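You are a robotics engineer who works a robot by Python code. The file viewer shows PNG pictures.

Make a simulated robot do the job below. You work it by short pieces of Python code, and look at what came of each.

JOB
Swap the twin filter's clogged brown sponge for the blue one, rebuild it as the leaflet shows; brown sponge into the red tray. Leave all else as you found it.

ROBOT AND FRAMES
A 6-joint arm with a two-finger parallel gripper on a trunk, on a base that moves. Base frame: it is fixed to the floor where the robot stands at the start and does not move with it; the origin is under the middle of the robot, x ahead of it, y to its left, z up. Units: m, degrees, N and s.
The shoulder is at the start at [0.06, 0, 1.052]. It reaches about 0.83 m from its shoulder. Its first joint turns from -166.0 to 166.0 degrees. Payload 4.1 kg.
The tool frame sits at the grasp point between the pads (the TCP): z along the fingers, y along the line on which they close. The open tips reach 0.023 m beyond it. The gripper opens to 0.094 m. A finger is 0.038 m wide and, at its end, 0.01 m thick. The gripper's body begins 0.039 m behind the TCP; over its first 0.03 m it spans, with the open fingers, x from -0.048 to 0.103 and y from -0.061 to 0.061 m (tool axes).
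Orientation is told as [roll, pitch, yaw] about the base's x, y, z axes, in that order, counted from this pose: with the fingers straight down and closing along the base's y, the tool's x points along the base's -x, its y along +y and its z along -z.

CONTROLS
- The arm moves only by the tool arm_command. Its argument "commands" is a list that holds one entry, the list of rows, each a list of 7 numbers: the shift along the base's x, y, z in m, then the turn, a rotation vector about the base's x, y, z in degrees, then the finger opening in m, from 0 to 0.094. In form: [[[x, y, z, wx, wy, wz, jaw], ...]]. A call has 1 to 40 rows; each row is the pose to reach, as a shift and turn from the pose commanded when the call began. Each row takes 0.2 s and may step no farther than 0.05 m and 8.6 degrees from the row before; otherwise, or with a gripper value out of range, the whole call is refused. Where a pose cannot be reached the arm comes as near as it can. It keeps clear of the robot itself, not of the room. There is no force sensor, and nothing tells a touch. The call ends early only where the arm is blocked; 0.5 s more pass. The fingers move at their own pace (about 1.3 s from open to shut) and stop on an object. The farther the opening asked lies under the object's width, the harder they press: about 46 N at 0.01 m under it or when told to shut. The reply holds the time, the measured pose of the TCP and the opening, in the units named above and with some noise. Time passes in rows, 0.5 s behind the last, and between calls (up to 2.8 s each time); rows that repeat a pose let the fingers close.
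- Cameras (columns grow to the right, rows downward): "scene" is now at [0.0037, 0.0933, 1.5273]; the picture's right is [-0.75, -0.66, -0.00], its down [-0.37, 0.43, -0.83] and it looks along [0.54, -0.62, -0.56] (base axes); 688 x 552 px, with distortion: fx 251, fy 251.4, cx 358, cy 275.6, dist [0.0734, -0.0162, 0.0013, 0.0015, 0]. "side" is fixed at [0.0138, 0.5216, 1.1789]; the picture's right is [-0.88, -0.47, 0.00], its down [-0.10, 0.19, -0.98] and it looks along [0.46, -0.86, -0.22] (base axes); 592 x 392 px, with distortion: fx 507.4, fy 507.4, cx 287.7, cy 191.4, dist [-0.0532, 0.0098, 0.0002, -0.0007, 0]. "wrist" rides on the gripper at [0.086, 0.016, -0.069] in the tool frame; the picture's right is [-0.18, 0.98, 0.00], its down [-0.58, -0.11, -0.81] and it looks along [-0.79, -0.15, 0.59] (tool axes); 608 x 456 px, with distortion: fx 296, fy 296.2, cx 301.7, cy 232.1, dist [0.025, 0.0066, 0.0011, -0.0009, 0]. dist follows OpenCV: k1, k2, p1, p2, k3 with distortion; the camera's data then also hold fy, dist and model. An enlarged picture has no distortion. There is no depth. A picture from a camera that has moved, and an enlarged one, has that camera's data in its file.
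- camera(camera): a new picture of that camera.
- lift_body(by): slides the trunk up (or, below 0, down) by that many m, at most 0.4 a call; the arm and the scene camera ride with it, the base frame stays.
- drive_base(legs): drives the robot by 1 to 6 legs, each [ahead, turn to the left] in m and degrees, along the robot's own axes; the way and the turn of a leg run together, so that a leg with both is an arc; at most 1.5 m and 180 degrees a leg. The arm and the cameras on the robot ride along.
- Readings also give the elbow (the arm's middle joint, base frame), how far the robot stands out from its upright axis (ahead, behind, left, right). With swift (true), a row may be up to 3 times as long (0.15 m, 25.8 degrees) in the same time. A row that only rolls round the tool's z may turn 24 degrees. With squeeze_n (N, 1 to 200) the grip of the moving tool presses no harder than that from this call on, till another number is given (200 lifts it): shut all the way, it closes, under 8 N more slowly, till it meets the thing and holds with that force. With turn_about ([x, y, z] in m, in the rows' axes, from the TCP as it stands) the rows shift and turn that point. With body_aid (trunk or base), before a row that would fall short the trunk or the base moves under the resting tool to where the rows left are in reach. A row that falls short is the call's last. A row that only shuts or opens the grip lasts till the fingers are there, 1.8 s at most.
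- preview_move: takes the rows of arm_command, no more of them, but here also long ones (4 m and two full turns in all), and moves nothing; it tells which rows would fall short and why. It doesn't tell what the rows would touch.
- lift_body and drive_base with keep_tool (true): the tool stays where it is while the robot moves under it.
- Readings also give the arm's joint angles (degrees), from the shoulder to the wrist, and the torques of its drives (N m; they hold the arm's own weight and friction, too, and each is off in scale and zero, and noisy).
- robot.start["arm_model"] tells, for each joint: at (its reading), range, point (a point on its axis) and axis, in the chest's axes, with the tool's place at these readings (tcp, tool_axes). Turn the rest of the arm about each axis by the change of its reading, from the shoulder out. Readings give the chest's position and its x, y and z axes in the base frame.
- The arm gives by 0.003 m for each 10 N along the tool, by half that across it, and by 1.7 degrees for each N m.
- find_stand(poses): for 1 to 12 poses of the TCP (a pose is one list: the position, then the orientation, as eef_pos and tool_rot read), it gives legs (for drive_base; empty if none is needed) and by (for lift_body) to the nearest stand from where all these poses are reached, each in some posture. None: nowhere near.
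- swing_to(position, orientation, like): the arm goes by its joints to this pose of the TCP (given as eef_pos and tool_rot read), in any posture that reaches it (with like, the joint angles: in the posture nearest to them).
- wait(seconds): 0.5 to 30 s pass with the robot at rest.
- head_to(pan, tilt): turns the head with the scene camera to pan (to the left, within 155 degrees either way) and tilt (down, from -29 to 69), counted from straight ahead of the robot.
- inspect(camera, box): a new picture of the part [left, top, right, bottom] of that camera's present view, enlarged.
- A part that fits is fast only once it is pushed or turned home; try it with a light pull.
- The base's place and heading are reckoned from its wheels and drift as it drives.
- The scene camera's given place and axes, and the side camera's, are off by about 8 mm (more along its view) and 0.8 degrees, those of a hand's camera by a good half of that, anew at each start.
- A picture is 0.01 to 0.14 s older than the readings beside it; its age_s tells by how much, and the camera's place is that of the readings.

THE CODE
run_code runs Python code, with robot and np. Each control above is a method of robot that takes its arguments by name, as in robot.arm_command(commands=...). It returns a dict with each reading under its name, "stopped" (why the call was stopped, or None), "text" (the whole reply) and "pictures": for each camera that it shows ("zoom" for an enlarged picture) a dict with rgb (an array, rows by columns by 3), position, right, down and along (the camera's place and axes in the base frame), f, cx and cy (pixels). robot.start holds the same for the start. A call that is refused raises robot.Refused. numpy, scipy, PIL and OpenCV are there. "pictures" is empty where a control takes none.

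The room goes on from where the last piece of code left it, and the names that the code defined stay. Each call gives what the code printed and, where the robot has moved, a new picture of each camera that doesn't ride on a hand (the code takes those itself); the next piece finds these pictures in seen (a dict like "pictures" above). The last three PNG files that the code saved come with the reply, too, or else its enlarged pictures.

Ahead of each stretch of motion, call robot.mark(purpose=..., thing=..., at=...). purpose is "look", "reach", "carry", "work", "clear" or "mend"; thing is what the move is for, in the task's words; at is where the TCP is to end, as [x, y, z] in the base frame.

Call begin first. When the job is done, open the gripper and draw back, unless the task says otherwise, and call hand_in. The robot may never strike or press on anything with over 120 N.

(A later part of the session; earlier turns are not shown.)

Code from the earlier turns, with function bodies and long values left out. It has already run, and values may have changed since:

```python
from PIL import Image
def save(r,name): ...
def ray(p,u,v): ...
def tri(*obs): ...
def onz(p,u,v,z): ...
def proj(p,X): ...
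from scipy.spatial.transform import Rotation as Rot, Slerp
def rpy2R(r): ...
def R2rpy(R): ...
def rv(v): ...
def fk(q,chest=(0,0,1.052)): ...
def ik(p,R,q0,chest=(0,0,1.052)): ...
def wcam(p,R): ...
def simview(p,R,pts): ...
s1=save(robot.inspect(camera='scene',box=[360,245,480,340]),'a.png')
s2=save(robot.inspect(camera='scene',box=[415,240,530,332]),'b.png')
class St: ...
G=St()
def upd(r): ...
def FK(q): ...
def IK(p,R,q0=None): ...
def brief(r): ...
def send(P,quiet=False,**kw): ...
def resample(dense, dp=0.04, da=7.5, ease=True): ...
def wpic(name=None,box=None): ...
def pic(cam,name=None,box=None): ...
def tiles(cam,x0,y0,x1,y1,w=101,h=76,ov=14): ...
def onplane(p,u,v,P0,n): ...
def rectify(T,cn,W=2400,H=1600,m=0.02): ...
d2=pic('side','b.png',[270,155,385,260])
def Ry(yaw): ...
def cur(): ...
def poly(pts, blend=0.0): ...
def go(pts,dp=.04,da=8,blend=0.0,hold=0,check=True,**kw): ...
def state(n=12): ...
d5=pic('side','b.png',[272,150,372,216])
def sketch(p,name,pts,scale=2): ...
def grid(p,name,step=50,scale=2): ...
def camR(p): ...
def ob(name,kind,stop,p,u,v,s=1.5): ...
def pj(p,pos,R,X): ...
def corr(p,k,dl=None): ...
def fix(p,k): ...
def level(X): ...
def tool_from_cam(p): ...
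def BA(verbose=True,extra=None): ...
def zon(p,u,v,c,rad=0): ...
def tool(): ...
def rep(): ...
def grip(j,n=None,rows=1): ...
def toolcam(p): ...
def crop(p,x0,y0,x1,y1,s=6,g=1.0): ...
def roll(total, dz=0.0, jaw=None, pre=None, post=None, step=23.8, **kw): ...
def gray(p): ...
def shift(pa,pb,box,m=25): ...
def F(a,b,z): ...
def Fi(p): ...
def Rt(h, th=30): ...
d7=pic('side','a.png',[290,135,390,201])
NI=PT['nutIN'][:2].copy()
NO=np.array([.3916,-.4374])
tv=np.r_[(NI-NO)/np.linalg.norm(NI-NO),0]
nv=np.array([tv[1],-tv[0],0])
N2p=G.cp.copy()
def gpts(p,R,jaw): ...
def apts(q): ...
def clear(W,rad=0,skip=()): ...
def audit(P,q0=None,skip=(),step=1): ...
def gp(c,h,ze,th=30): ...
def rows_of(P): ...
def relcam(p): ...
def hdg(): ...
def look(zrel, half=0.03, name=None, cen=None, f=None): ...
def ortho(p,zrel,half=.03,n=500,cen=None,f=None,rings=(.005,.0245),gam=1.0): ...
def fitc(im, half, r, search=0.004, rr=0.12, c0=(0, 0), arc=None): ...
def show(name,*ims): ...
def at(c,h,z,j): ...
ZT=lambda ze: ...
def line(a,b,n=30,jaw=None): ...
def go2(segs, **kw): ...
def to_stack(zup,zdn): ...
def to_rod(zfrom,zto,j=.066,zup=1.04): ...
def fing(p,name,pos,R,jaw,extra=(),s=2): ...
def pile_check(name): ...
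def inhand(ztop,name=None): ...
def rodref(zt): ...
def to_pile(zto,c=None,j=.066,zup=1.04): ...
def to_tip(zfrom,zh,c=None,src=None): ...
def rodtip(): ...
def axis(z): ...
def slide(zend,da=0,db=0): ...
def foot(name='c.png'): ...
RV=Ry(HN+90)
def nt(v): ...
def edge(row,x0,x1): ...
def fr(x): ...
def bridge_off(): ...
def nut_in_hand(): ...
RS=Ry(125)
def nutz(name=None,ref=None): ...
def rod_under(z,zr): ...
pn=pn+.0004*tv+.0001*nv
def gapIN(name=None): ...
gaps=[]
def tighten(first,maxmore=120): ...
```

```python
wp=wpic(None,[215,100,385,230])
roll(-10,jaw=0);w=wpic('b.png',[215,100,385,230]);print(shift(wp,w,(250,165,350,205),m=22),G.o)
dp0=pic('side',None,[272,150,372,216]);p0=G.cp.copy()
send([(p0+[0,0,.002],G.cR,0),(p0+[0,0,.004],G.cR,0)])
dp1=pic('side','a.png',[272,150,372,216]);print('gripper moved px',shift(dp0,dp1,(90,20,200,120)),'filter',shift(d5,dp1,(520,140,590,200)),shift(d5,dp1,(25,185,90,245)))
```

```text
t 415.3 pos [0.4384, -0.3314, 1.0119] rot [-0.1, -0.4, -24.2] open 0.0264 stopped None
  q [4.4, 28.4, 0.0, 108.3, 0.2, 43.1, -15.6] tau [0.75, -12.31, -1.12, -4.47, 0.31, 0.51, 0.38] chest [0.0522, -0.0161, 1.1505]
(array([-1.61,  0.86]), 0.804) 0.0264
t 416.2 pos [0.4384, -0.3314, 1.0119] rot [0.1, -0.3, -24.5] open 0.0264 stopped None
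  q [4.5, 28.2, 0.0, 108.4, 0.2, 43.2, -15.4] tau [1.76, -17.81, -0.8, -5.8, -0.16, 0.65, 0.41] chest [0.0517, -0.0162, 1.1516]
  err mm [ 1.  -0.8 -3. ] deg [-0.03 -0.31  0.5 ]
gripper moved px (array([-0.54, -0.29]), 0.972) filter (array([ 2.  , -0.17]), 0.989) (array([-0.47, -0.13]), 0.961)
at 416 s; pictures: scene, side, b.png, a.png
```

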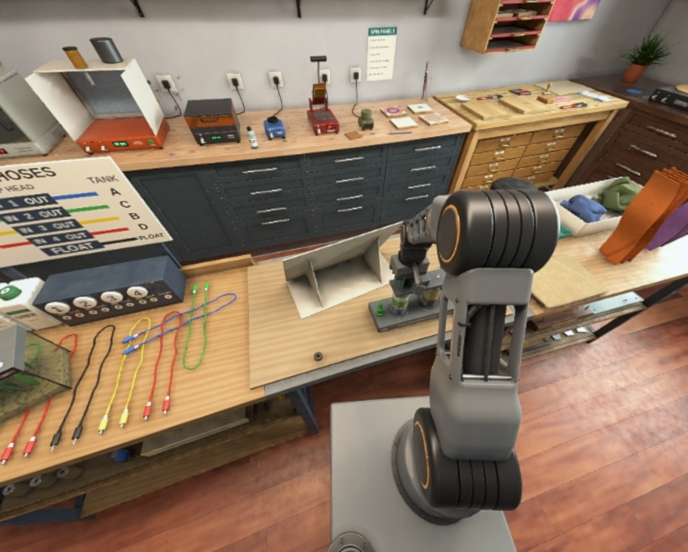

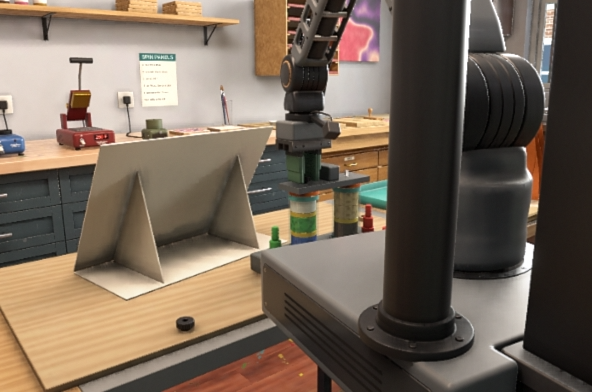

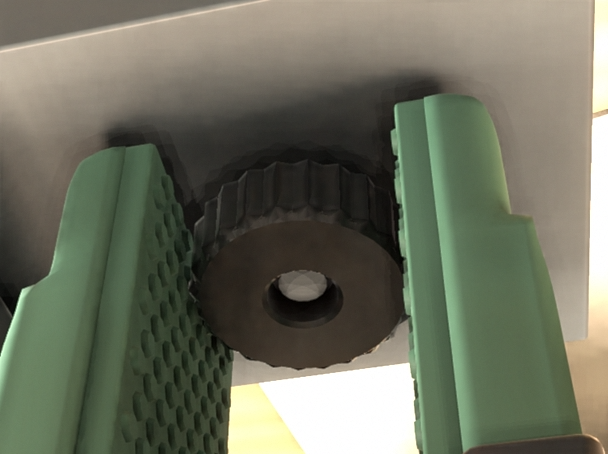

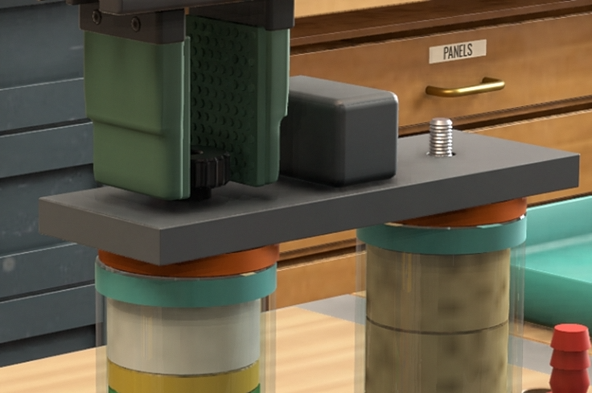

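```python
robot.mark(purpose='clear',thing='IN-side nut',at=[*NI,1.06])
send([(G.cp-[0,0,.003],G.cR,.038)])
N2q=np.r_[N2p[:2],0]+[-.002,-.0012,0]
robot.mark(purpose='reach',thing='OUT-side nut',at=list(N2q+[0,0,.839]))
go2([([(F(0,0,1.055),G.cR,.04),(F(-.04,.17,1.05),Ry(25),.044),(N2q+[0,0,.93],RV,.044),(N2q+[0,0,.88],RV,.044)],.035,.02),([(N2q+[0,0,.865],RV,.044)],.008,0)]);a,Ra=rep()
zt=(a[2]+G.p[2])/2;w=look(.8265-zt,.02,cen=np.zeros(3),f=nv);i,o=ortho(w,.8265-zt,.02,cen=np.zeros(3),f=nv,rings=(.005,.0125),gam=.6);cN,s=fitc(i,.02,.0125,search=.006,rr=.05);print(cN,s);assert s>7 and np.hypot(*cN[:2])<5
d80=pic('side',None,[272,150,372,216]);print('IN nut vs start',shift(d5,d80,(140,140,235,205)))
N2r=N2q+.8e-3*(cN[0]*nv+cN[1]*tv)
go([(N2r+[0,0,.839],RV,.042)],dp=.012);grip(0,25);assert .025<G.o<.029
robot.mark(purpose='carry',thing='OUT-side nut',at=[*NO,1.015])
pn=np.r_[NO,0]-.0003*nv;RS=Ry(111.5)
go2([([(N2r+[0,0,.91],Ry(70),0),(F(-.05,.17,1.05),Ry(88),0),(F(-.02,0,1.068),Ry(105),0),(F(0,-.10,1.066),RS,0),(pn+[0,0,1.056],RS,0),(pn+[0,0,1.036],RS,0)],.035,.016),([(pn+[0,0,1.0262],RS,0)],.004,0)]);a,Ra=rep()
cn,zr,o1=nut_in_hand()
d81=pic('side','a.png',[290,135,390,201]);s_,c_=shift(d7,d81,(316,194,352,208),m=70);zn=.9985-s_[1]*.00035;print('nut top',zn,s_,c_)
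c,o=rod_under(zn,zr);show('b.png',o1,o)
```

```text
t 416.9 pos [0.4366, -0.3321, 1.0107] rot [0.0, -0.2, -25.2] open 0.0382 stopped None
  q [4.6, 28.5, 0.0, 108.3, 0.2, 43.1, -14.9] tau [0.95, -15.14, -1.07, -5.57, 0.08, 0.19, 0.08] chest [0.0513, -0.017, 1.1525]
  err mm [-0.8 -1.5 -1.2] deg [-0.08 -0.18 -0.2 ]
t 420.7 pos [0.4842, -0.0224, 0.8659] rot [0.1, -0.2, 66.8] open 0.0443 stopped None
  q [-39.6, 44.2, 0.0, 117.3, 0.3, 18.5, -62.9] tau [0.76, -15.71, -1.13, -2.84, 0.08, 0.09, 0.03] chest [0.0513, -0.0168, 1.1524]
  err mm [-0.8 -0.5  0.9] deg [ 0.22  0.01 -0.2 ]
  tool [ 0.483  -0.022   0.8651] [ 0.04 -0.12 66.78] off mm [-2.1 -0.1  0.1]
[-0.3   0.24 12.58] 9.4
IN nut vs start (array([0.66, 0.18]), 0.982)
t 422.6 pos [0.485, -0.0233, 0.8384] rot [0.1, -0.1, 66.8] open 0.0443 stopped None
  q [-39.6, 48.8, 0.0, 115.4, 0.2, 15.9, -62.8] tau [0.27, -16.21, -0.91, -2.55, 0.04, 0.2, 0.08] chest [0.0514, -0.0168, 1.1524]
  err mm [ 0.1 -1.7 -0.6] deg [ 0.13  0.05 -0.2 ]
t 423.9 pos [0.4848, -0.0236, 0.8381] rot [0.2, 0.0, 66.8] open 0.0265 stopped None
  q [-39.6, 48.9, 0.0, 115.4, 0.1, 15.9, -62.7] tau [-0.37, -15.72, -1.03, -3.08, 0.0, 0.18, 0.1] chest [0.0514, -0.0169, 1.1524]
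  err mm [-0.1 -2.  -0.9] deg [ 0.08  0.18 -0.2 ]
t 428.5 pos [0.3901, -0.4376, 1.0264] rot [-0.1, 0.1, 111.4] open 0.0265 stopped None
  q [17.8, 33.1, 0.0, 96.9, 0.0, 49.9, -164.8] tau [0.46, -16.29, -1.03, -6.33, 0.09, 0.03, 0.11] chest [0.0514, -0.017, 1.1524]
  err mm [-1.2 -0.3  0.2] deg [-0.06 -0.13 -0.1 ]
  tool [ 0.389  -0.4383  1.0277] [ -0.07   0.05 111.5 ] off mm [-2.3 -1.   1.5]
nut rim [ 0.14 -0.02 12.5 ] 8.6 hole [ 0.49 -0.5   4.33] 9.8 zrel -0.0121
nut top 1.0148905000000001 [  6.72 -46.83] 0.828
rod [2.22 0.06 3.91] 13.1 bridge hole (array([1.2 , 0.5 , 4.93]), 11.0)
at 428 s; pictures: scene, side, a.png, b.png
```

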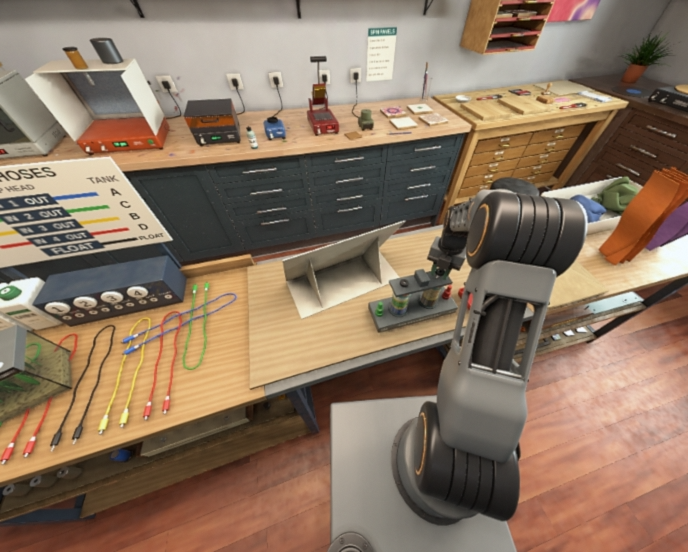

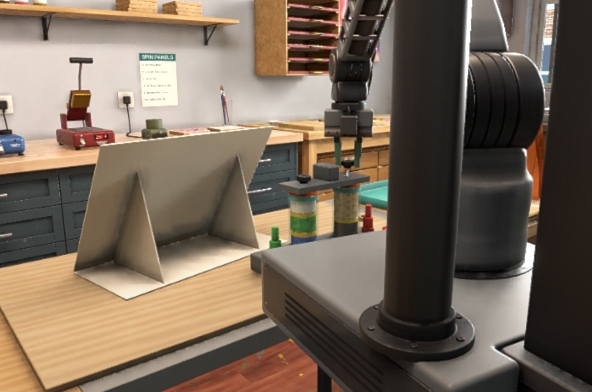

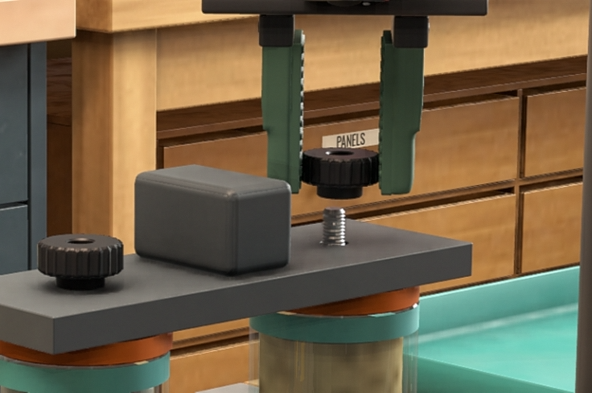

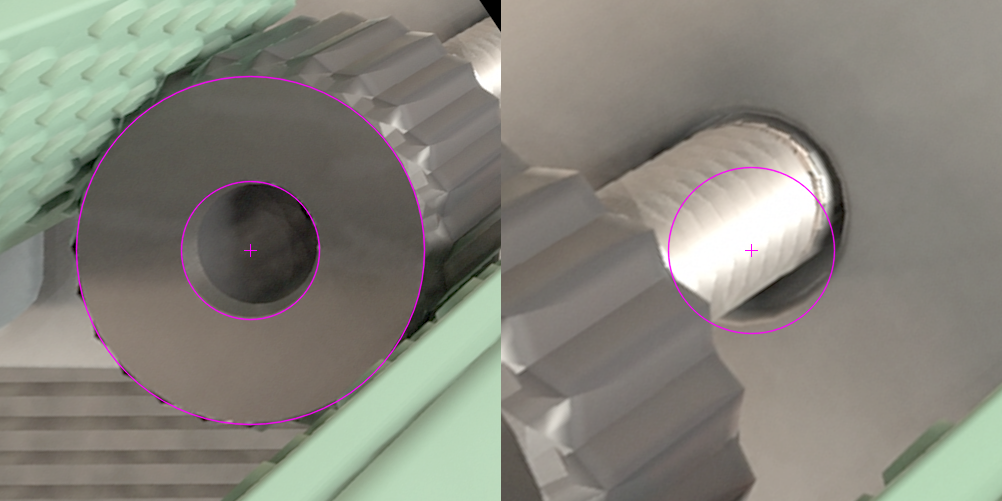

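```python
def nutzO(name=None):
    d=pic('side',name,[290,135,390,201]);s,c=shift(d81,d,(322,148,358,163),m=60);return zn-s[1]*.00035,c,(340+s[0]-334.5)*.35
pn=pn+.0017*nv+.0003*tv
go([(pn+[0,0,1.0236],RS,0)])
z,c_,lat=nutzO('a.png');print(z,c_,'side offset (right +)',lat);c,o=rod_under(z,zr);e=c[:2]-cn[:2];print('to go',e);show('b.png',o)
```

```text
t 429.0 pos [0.3921, -0.4378, 1.0244] rot [0.0, 0.0, 111.4] open 0.0265 stopped None
  q [17.6, 33.8, 0.0, 96.5, 0.0, 49.7, -164.6] tau [0.84, -17.67, -0.69, -6.01, 0.1, -0.01, 0.05] chest [0.0515, -0.017, 1.1524]
  err mm [-0.9 -0.1  0.8] deg [ 0.   0.  -0.1]
1.0110195000000002 0.968 side offset (right +) -0.3114999999999952
rod [ 0.   -0.76  3.89] 13.4 bridge hole (array([-1.02, -0.38,  4.85]), 10.7)
to go [-0.14 -0.74]
at 429 s; pictures: scene, side, a.png, b.png
```

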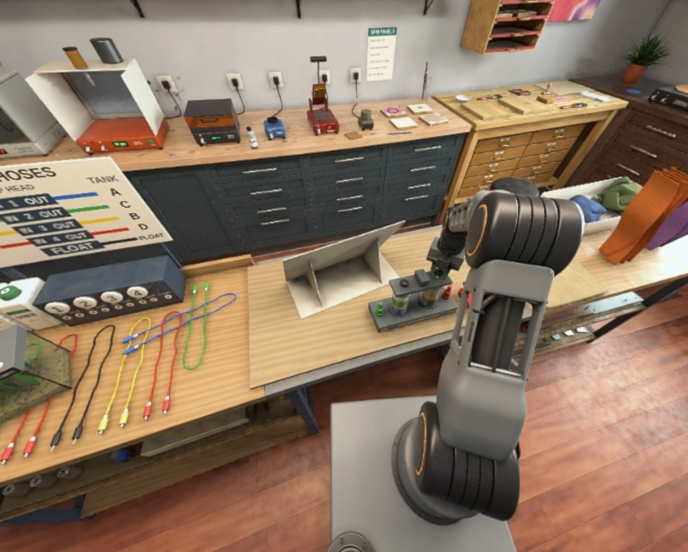

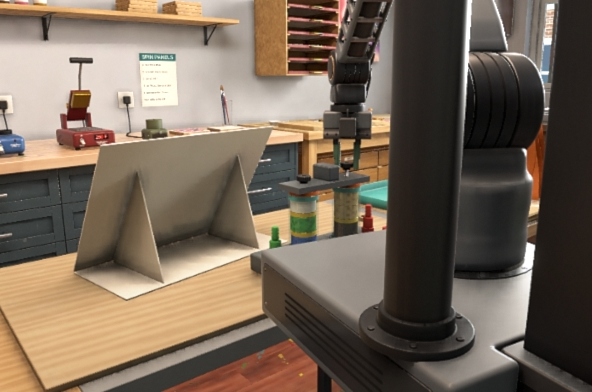

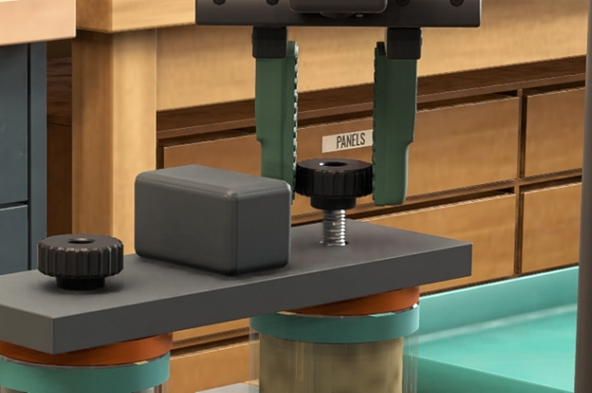

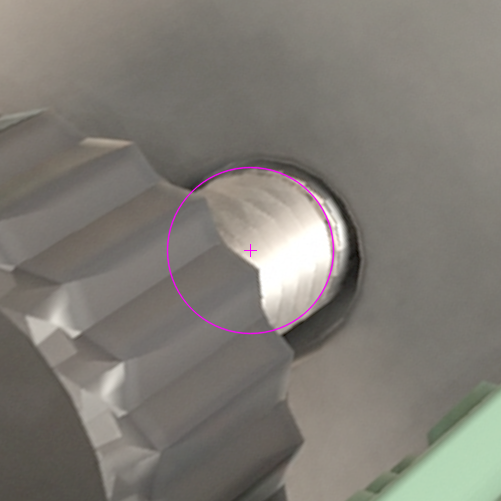

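```python
pn2=pn-.0001*nv-.0007*tv
send([(pn+(pn2-pn)*k/4+[0,0,1.0236-.0007*k],RS,0) for k in range(1,5)]);pn=pn2
z,c_,lat=nutzO('a.png');print(z,c_,lat)
if z<1.0098:
    go([(pn+[0,0,1.0146],RS,0)],dp=.003);print(nutzO('a.png'))
else:
    c,o=rod_under(z,zr);print('to go',c[:2]-cn[:2]);show('b.png',o)
```

```text
t 430.0 pos [0.3927, -0.4378, 1.0197] rot [0.0, 0.1, 111.4] open 0.0265 stopped None
  q [17.6, 34.2, 0.0, 96.4, 0.0, 49.3, -164.6] tau [0.79, -17.4, -0.99, -6.03, 0.18, -0.01, 0.02] chest [0.0513, -0.0169, 1.1524]
  err mm [ 0.1  0.5 -1.1] deg [-0.09 -0.04 -0.1 ]
1.007894 0.982 -0.577499999999992
t 431.0 pos [0.3921, -0.4385, 1.0165] rot [0.0, 0.1, 111.4] open 0.0265 stopped None
  q [17.6, 34.7, 0.0, 96.5, 0.0, 48.7, -164.5] tau [-0.01, -14.54, -0.82, -5.88, 0.16, -0.52, 0.1] chest [0.0509, -0.0165, 1.1526]
  err mm [-0.5 -0.2  1.9] deg [-0.09 -0.04 -0.1 ]
(np.float64(1.0033335), 0.965, np.float64(-0.32550000000000234))
at 431 s; pictures: scene, side, a.png
```

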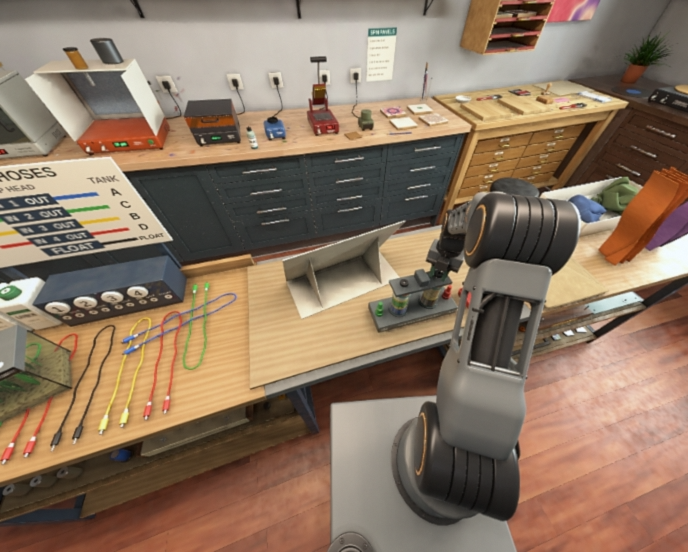

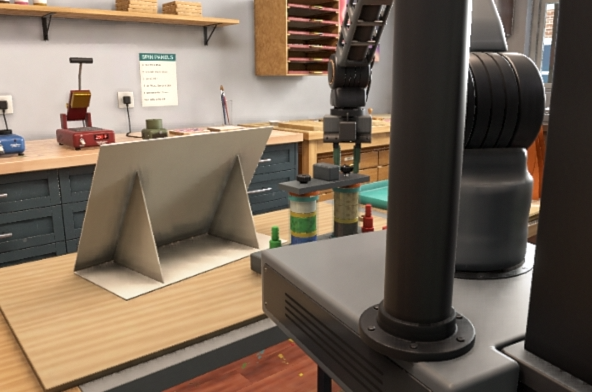

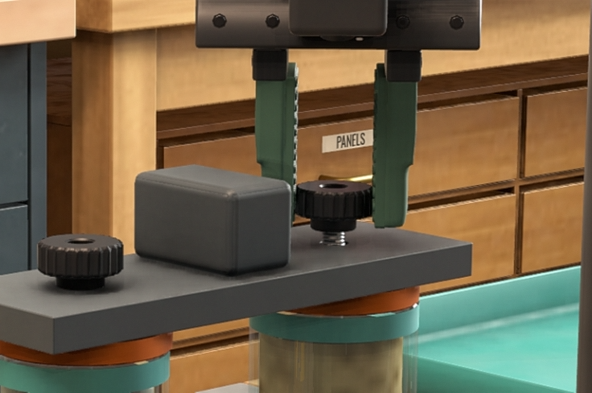

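```python
robot.mark(purpose='work',thing='OUT-side nut',at=[*NO,1.010])
send([(G.cp-.0003*tv-[0,0,.0003],G.cR,0)],quiet=True)
zs=[nutzO()[0]]
for k in range(4):
    roll(-329,dz=-.00115,jaw=0)
    roll(329,dz=.001 if k==0 else 0,jaw=.036,pre=.036,post=0)
    z,c_,lat=nutzO('a.png');zs.append(z);print('gap mm',round((z-.9985)*1e3,2),c_)
    if zs[-2]-z<.0006: break
w82=wpic('b.png',[215,100,385,230]);print(G.cp)
```

```text
t 434.7 pos [0.3925, -0.4386, 1.0155] rot [0.2, 0.2, 142.5] open 0.0265 stopped None
  q [17.6, 34.7, 0.0, 96.7, 0.0, 48.5, 164.6] tau [0.39, -14.62, -1.39, -5.65, 0.16, -0.03, 0.12] chest [0.052, -0.0166, 1.1521]
t 439.6 pos [0.3925, -0.4393, 1.0139] rot [0.0, -0.1, 111.3] open 0.0265 stopped None
  q [17.7, 35.1, 0.0, 96.2, 0.1, 48.7, -164.6] tau [1.87, -17.13, -0.93, -6.16, -0.1, 0.11, -0.04] chest [0.0521, -0.0169, 1.152]
gap mm 3.71 0.939
t 443.0 pos [0.3931, -0.4398, 1.0137] rot [-0.2, 0.0, 142.3] open 0.0265 stopped None
  q [17.6, 35.2, 0.0, 96.3, 0.1, 48.5, 164.6] tau [2.78, -16.97, -1.15, -6.36, -0.15, 0.08, -0.06] chest [0.0527, -0.0175, 1.1518]
t 448.0 pos [0.3941, -0.4394, 1.0145] rot [0.2, 0.0, 111.3] open 0.0265 stopped None
  q [17.7, 35.2, 0.0, 96.1, -0.3, 48.7, -164.2] tau [2.15, -16.7, -1.23, -6.41, -0.33, 0.07, -0.05] chest [0.0527, -0.0175, 1.1518]
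gap mm 2.58 0.903
t 451.3 pos [0.3929, -0.4388, 1.0117] rot [-0.1, 0.2, 142.2] open 0.0265 stopped None
  q [17.7, 35.2, 0.0, 96.4, 0.2, 48.3, 164.5] tau [2.78, -15.55, -1.06, -4.86, -0.63, 0.42, 0.09] chest [0.053, -0.0174, 1.1518]
t 456.2 pos [0.3935, -0.4391, 1.0117] rot [0.2, 0.1, 111.6] open 0.0265 stopped None
  q [17.6, 35.2, 0.0, 96.4, -0.3, 48.4, -164.4] tau [0.73, -17.36, -1.03, -6.16, 0.25, -0.14, -0.02] chest [0.0525, -0.0178, 1.1518]
gap mm 1.44 0.926
t 459.4 pos [0.3934, -0.4398, 1.0109] rot [0.1, 0.2, 142.4] open 0.0265 stopped None
  q [17.6, 35.2, 0.0, 96.7, -0.1, 47.9, 164.7] tau [1.75, -15.87, -1.05, -4.65, -0.18, 0.36, 0.08] chest [0.0528, -0.0176, 1.1518]
t 464.4 pos [0.3929, -0.4403, 1.0106] rot [0.1, -0.3, 111.5] open 0.0265 stopped None
  q [17.7, 35.5, 0.0, 96.2, -0.1, 48.5, -164.4] tau [2.35, -16.52, -1.44, -6.43, -0.23, 0.03, 0.04] chest [0.0526, -0.0176, 1.1518]
gap mm 0.3 0.937
[ 0.39252307 -0.43855236  1.0107    ]
at 464 s; pictures: scene, side, a.png, b.png
```

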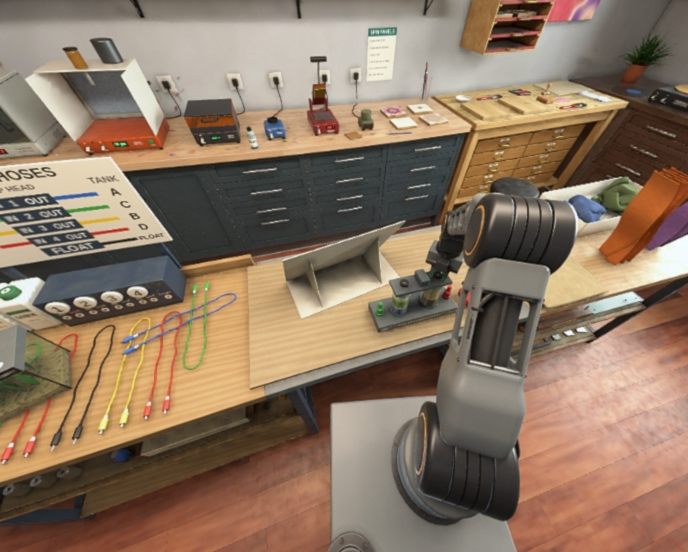

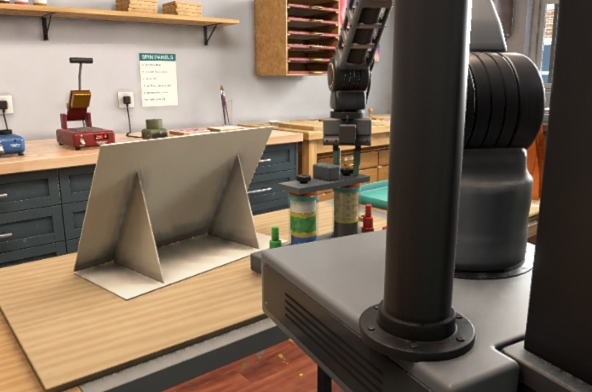

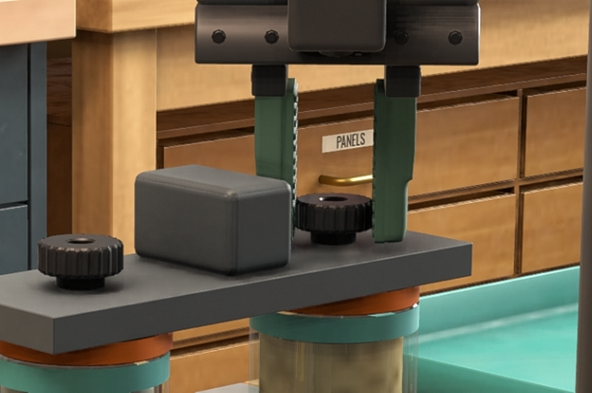

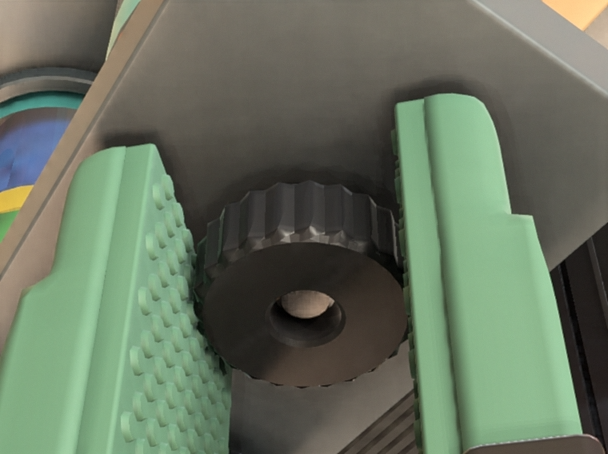

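```python
tot=tighten(100);pic('side','a.png',[290,135,390,201]);print(tot)
```

```text
t 465.9 pos [0.3914, -0.4387, 1.0103] rot [0.2, -0.3, 11.4] open 0.0265 stopped None
  q [17.8, 35.3, 0.0, 96.7, 0.3, 48.2, -64.8] tau [0.53, -17.64, -1.05, -6.86, 0.05, -0.43, 0.14] chest [0.0523, -0.0175, 1.1518]
t 466.6 pos [0.3914, -0.4383, 1.0103] rot [0.3, -0.1, -8.8] open 0.0265 stopped None
  q [17.8, 35.3, 0.0, 96.6, 0.3, 48.2, -44.7] tau [0.16, -17.24, -1.06, -7.9, 0.48, -0.63, 0.16] chest [0.0524, -0.0167, 1.1514]
120 tau7 0.16 slip px [0.1  0.06] 0.667 lag -0.3 open 0.0265
t 467.1 pos [0.3914, -0.437, 1.0094] rot [0.4, 0.0, -28.3] open 0.0265 stopped None
  q [17.9, 35.4, 0.0, 96.6, 0.4, 48.3, -25.3] tau [1.83, -17.28, -1.12, -8.0, -0.06, -0.87, 0.26] chest [0.0525, -0.0165, 1.1515]
140 tau7 0.26 slip px [-0.24 -0.4 ] 0.704 lag 0.2 open 0.0265
t 467.8 pos [0.3916, -0.4367, 1.0094] rot [0.2, 0.0, -48.3] open 0.0265 stopped None
  q [17.8, 35.2, 0.0, 96.9, 0.4, 48.0, -5.1] tau [3.1, -17.72, -0.94, -7.18, -0.41, -0.66, 0.32] chest [0.0512, -0.0161, 1.1513]
160 tau7 0.32 slip px [-0.82 -0.39] 0.792 lag 0.2 open 0.0265
160
at 468 s; pictures: scene, side, b.png, a.png
```

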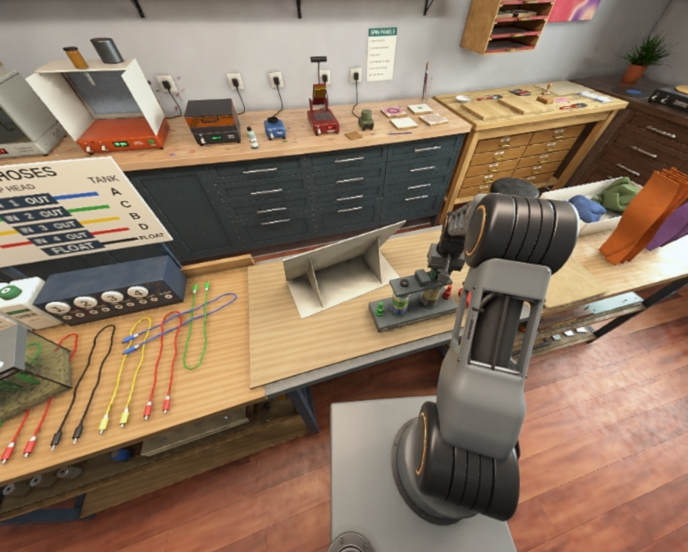

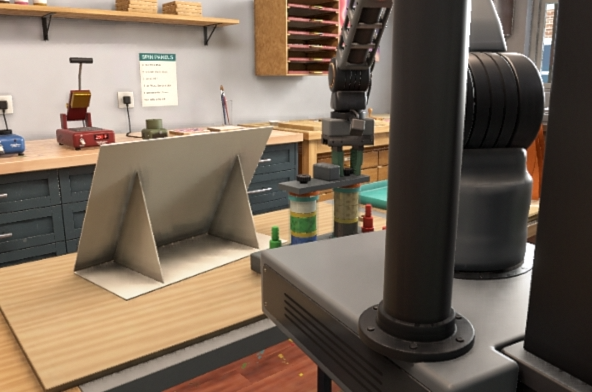

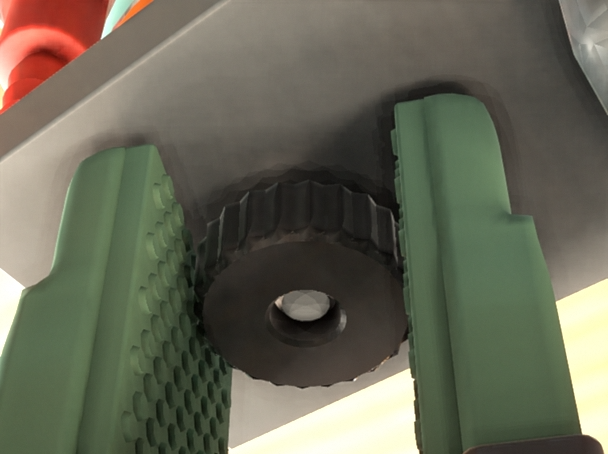

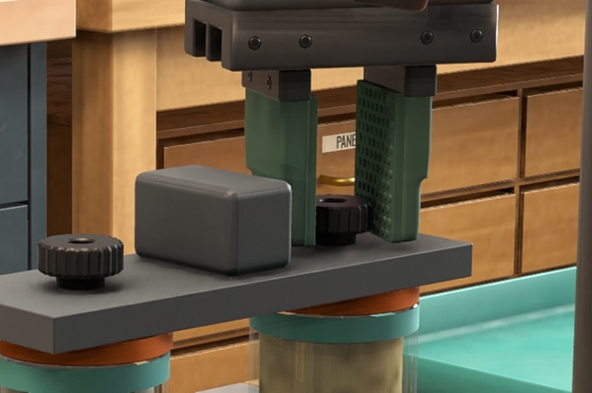

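```python
roll(-10,jaw=0)
dp0=pic('side',None,[290,135,390,201]);p0=G.cp.copy()
send([(p0+[0,0,.0015],G.cR,0),(p0+[0,0,.003],G.cR,0)])
dp1=pic('side',None,[290,135,390,201]);s,c=shift(dp0,dp1,(220,10,480,70));print('gripper moved px',s,c);assert abs(s[1])<2
robot.mark(purpose='clear',thing='OUT-side nut',at=[.2,-.47,1.16])
send([(p0,G.cR,.038)])
go([(p0+[0,0,.05],G.cR,.038),(np.array([.33,-.46,1.13]),Ry(-62),.094),(np.array([.17,-.46,1.16]),Ry(-70),.094)],blend=.02,dp=.035)
fa=pic('scene',None,[360,245,480,340]);fb=pic('scene',None,[415,240,530,332]);fc=pic('side',None,[270,155,385,260]);fd=pic('side',None,[272,150,372,216])
Image.fromarray(np.hstack([s1['rgb'],fa['rgb']])).save('a.png');Image.fromarray(np.hstack([s2['rgb'],fb['rgb']])).save('b.png')
Image.fromarray(np.vstack([np.hstack([d2['rgb'],fc['rgb']]),np.hstack([d5['rgb'],fd['rgb']])])).save('c.png')
print('IN nut',shift(d5,fd,(140,140,235,205)),'OUT nut',shift(d5,fd,(402,100,485,160)),'bridge',shift(d5,fd,(130,215,200,275)),shift(d5,fd,(520,140,590,200)))
```

```text
t 468.3 pos [0.3918, -0.4367, 1.0093] rot [0.3, 0.4, -58.3] open 0.0265 stopped None
  q [17.8, 35.4, 0.0, 96.5, 0.5, 48.5, 4.7] tau [3.22, -17.27, -1.28, -8.19, -0.21, -0.96, 0.32] chest [0.0511, -0.0159, 1.1513]
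t 469.1 pos [0.3918, -0.4367, 1.0093] rot [0.3, 0.5, -58.6] open 0.0265 stopped None
  q [17.8, 35.4, 0.0, 96.5, 0.6, 48.6, 5.0] tau [3.01, -20.72, -1.17, -9.23, -0.27, -1.03, 0.09] chest [0.0512, -0.0164, 1.1513]
  err mm [-0.7  1.9 -4.3] deg [ 0.58  0.   -0.1 ]
gripper moved px [-0.78 -0.27] 0.969
t 469.9 pos [0.3917, -0.4396, 1.0107] rot [0.0, -0.1, -58.8] open 0.0381 stopped None
  q [17.9, 35.4, 0.0, 96.5, 0.0, 48.1, 5.4] tau [0.44, -17.18, -1.33, -5.95, 0.07, 0.1, 0.0] chest [0.0511, -0.0163, 1.1522]
  err mm [-0.8 -1.   0.1] deg [-0.09 -0.05 -0.3 ]
t 472.4 pos [0.1694, -0.4612, 1.1599] rot [0.1, 0.0, -69.8] open 0.094 stopped None
  q [45.2, 11.3, 0.0, 104.5, 0.1, 64.4, -10.8] tau [0.32, -12.68, -1.0, -7.07, 0.02, 0.23, 0.1] chest [0.051, -0.0162, 1.1521]
  err mm [-0.6 -1.2 -0.1] deg [ 0.03 -0.09  0.2 ]
IN nut (array([0.81, 0.08]), 0.986) OUT nut (array([-0.14,  0.4 ]), 0.962) bridge (array([-0.91, -0.33]), 0.991) (array([2.  , 0.11]), 0.966)
at 472 s; pictures: scene, side, a.png, b.png, c.png
```

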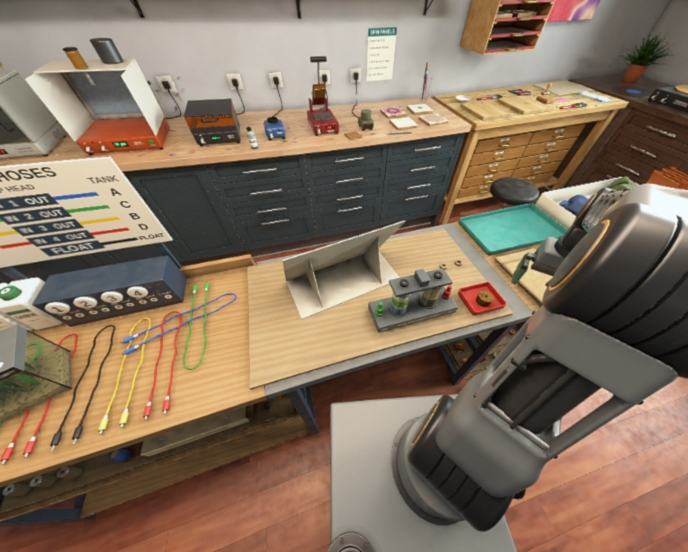

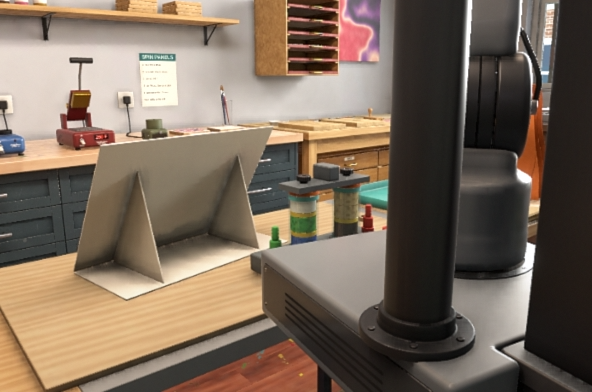

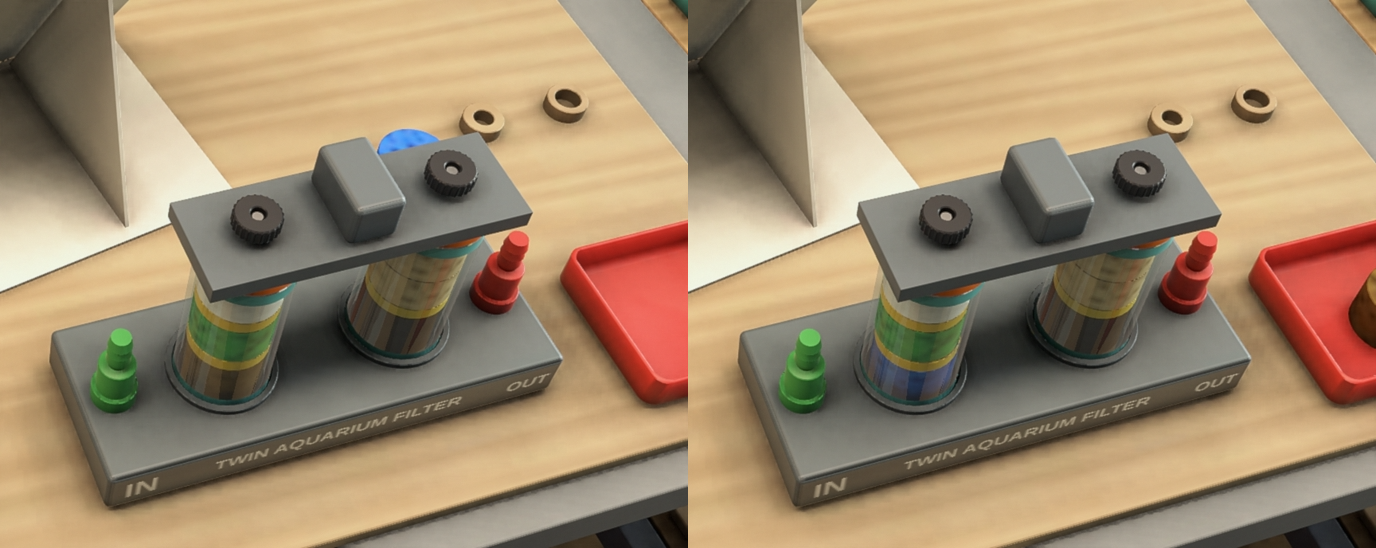

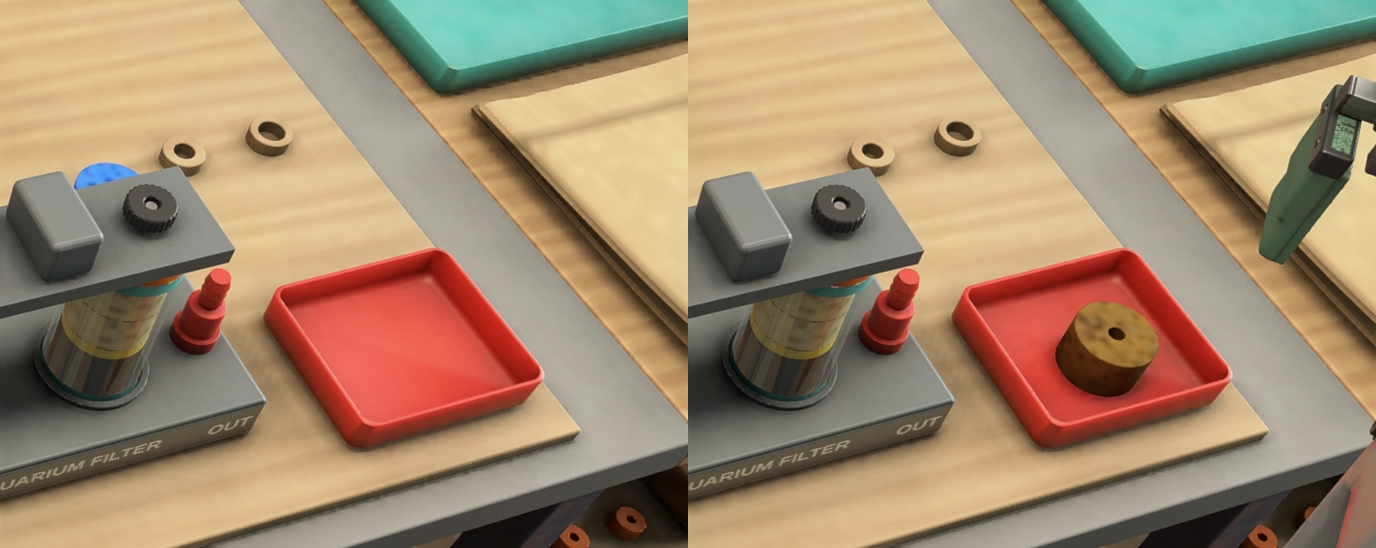

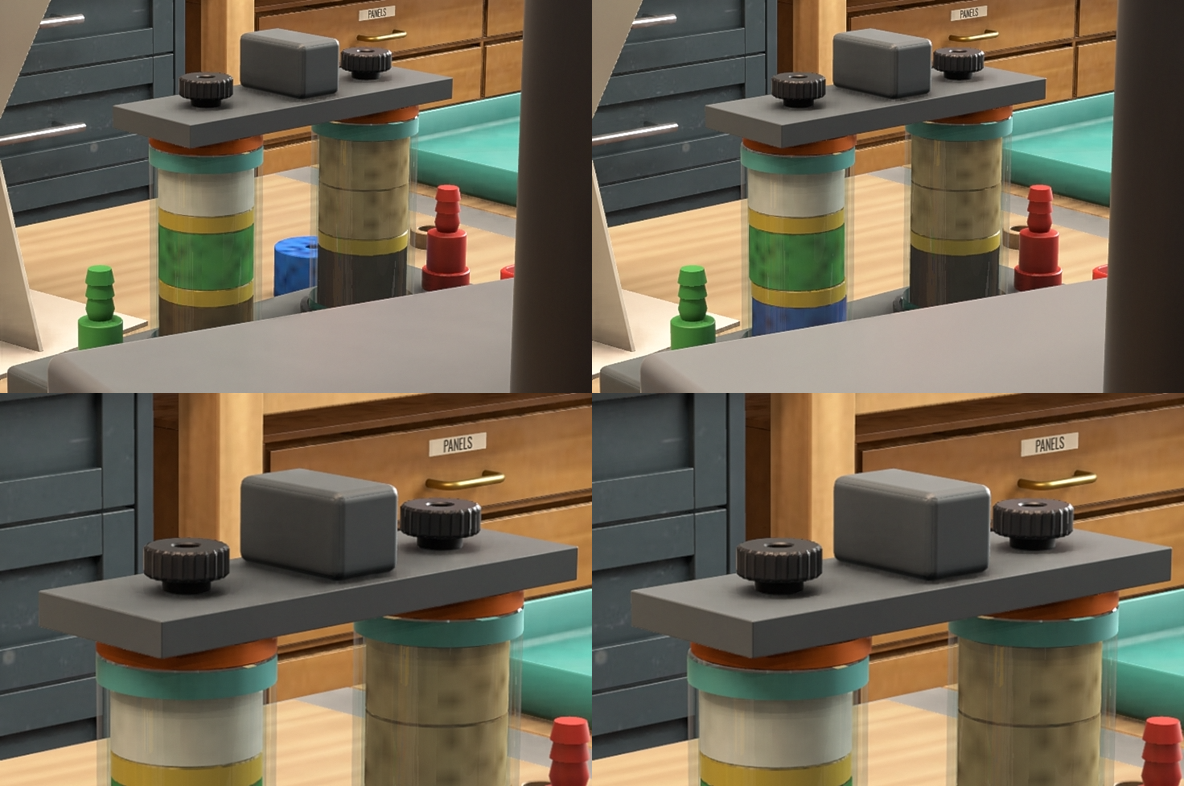

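Request:
hand_in()

```text
Handed in.
```

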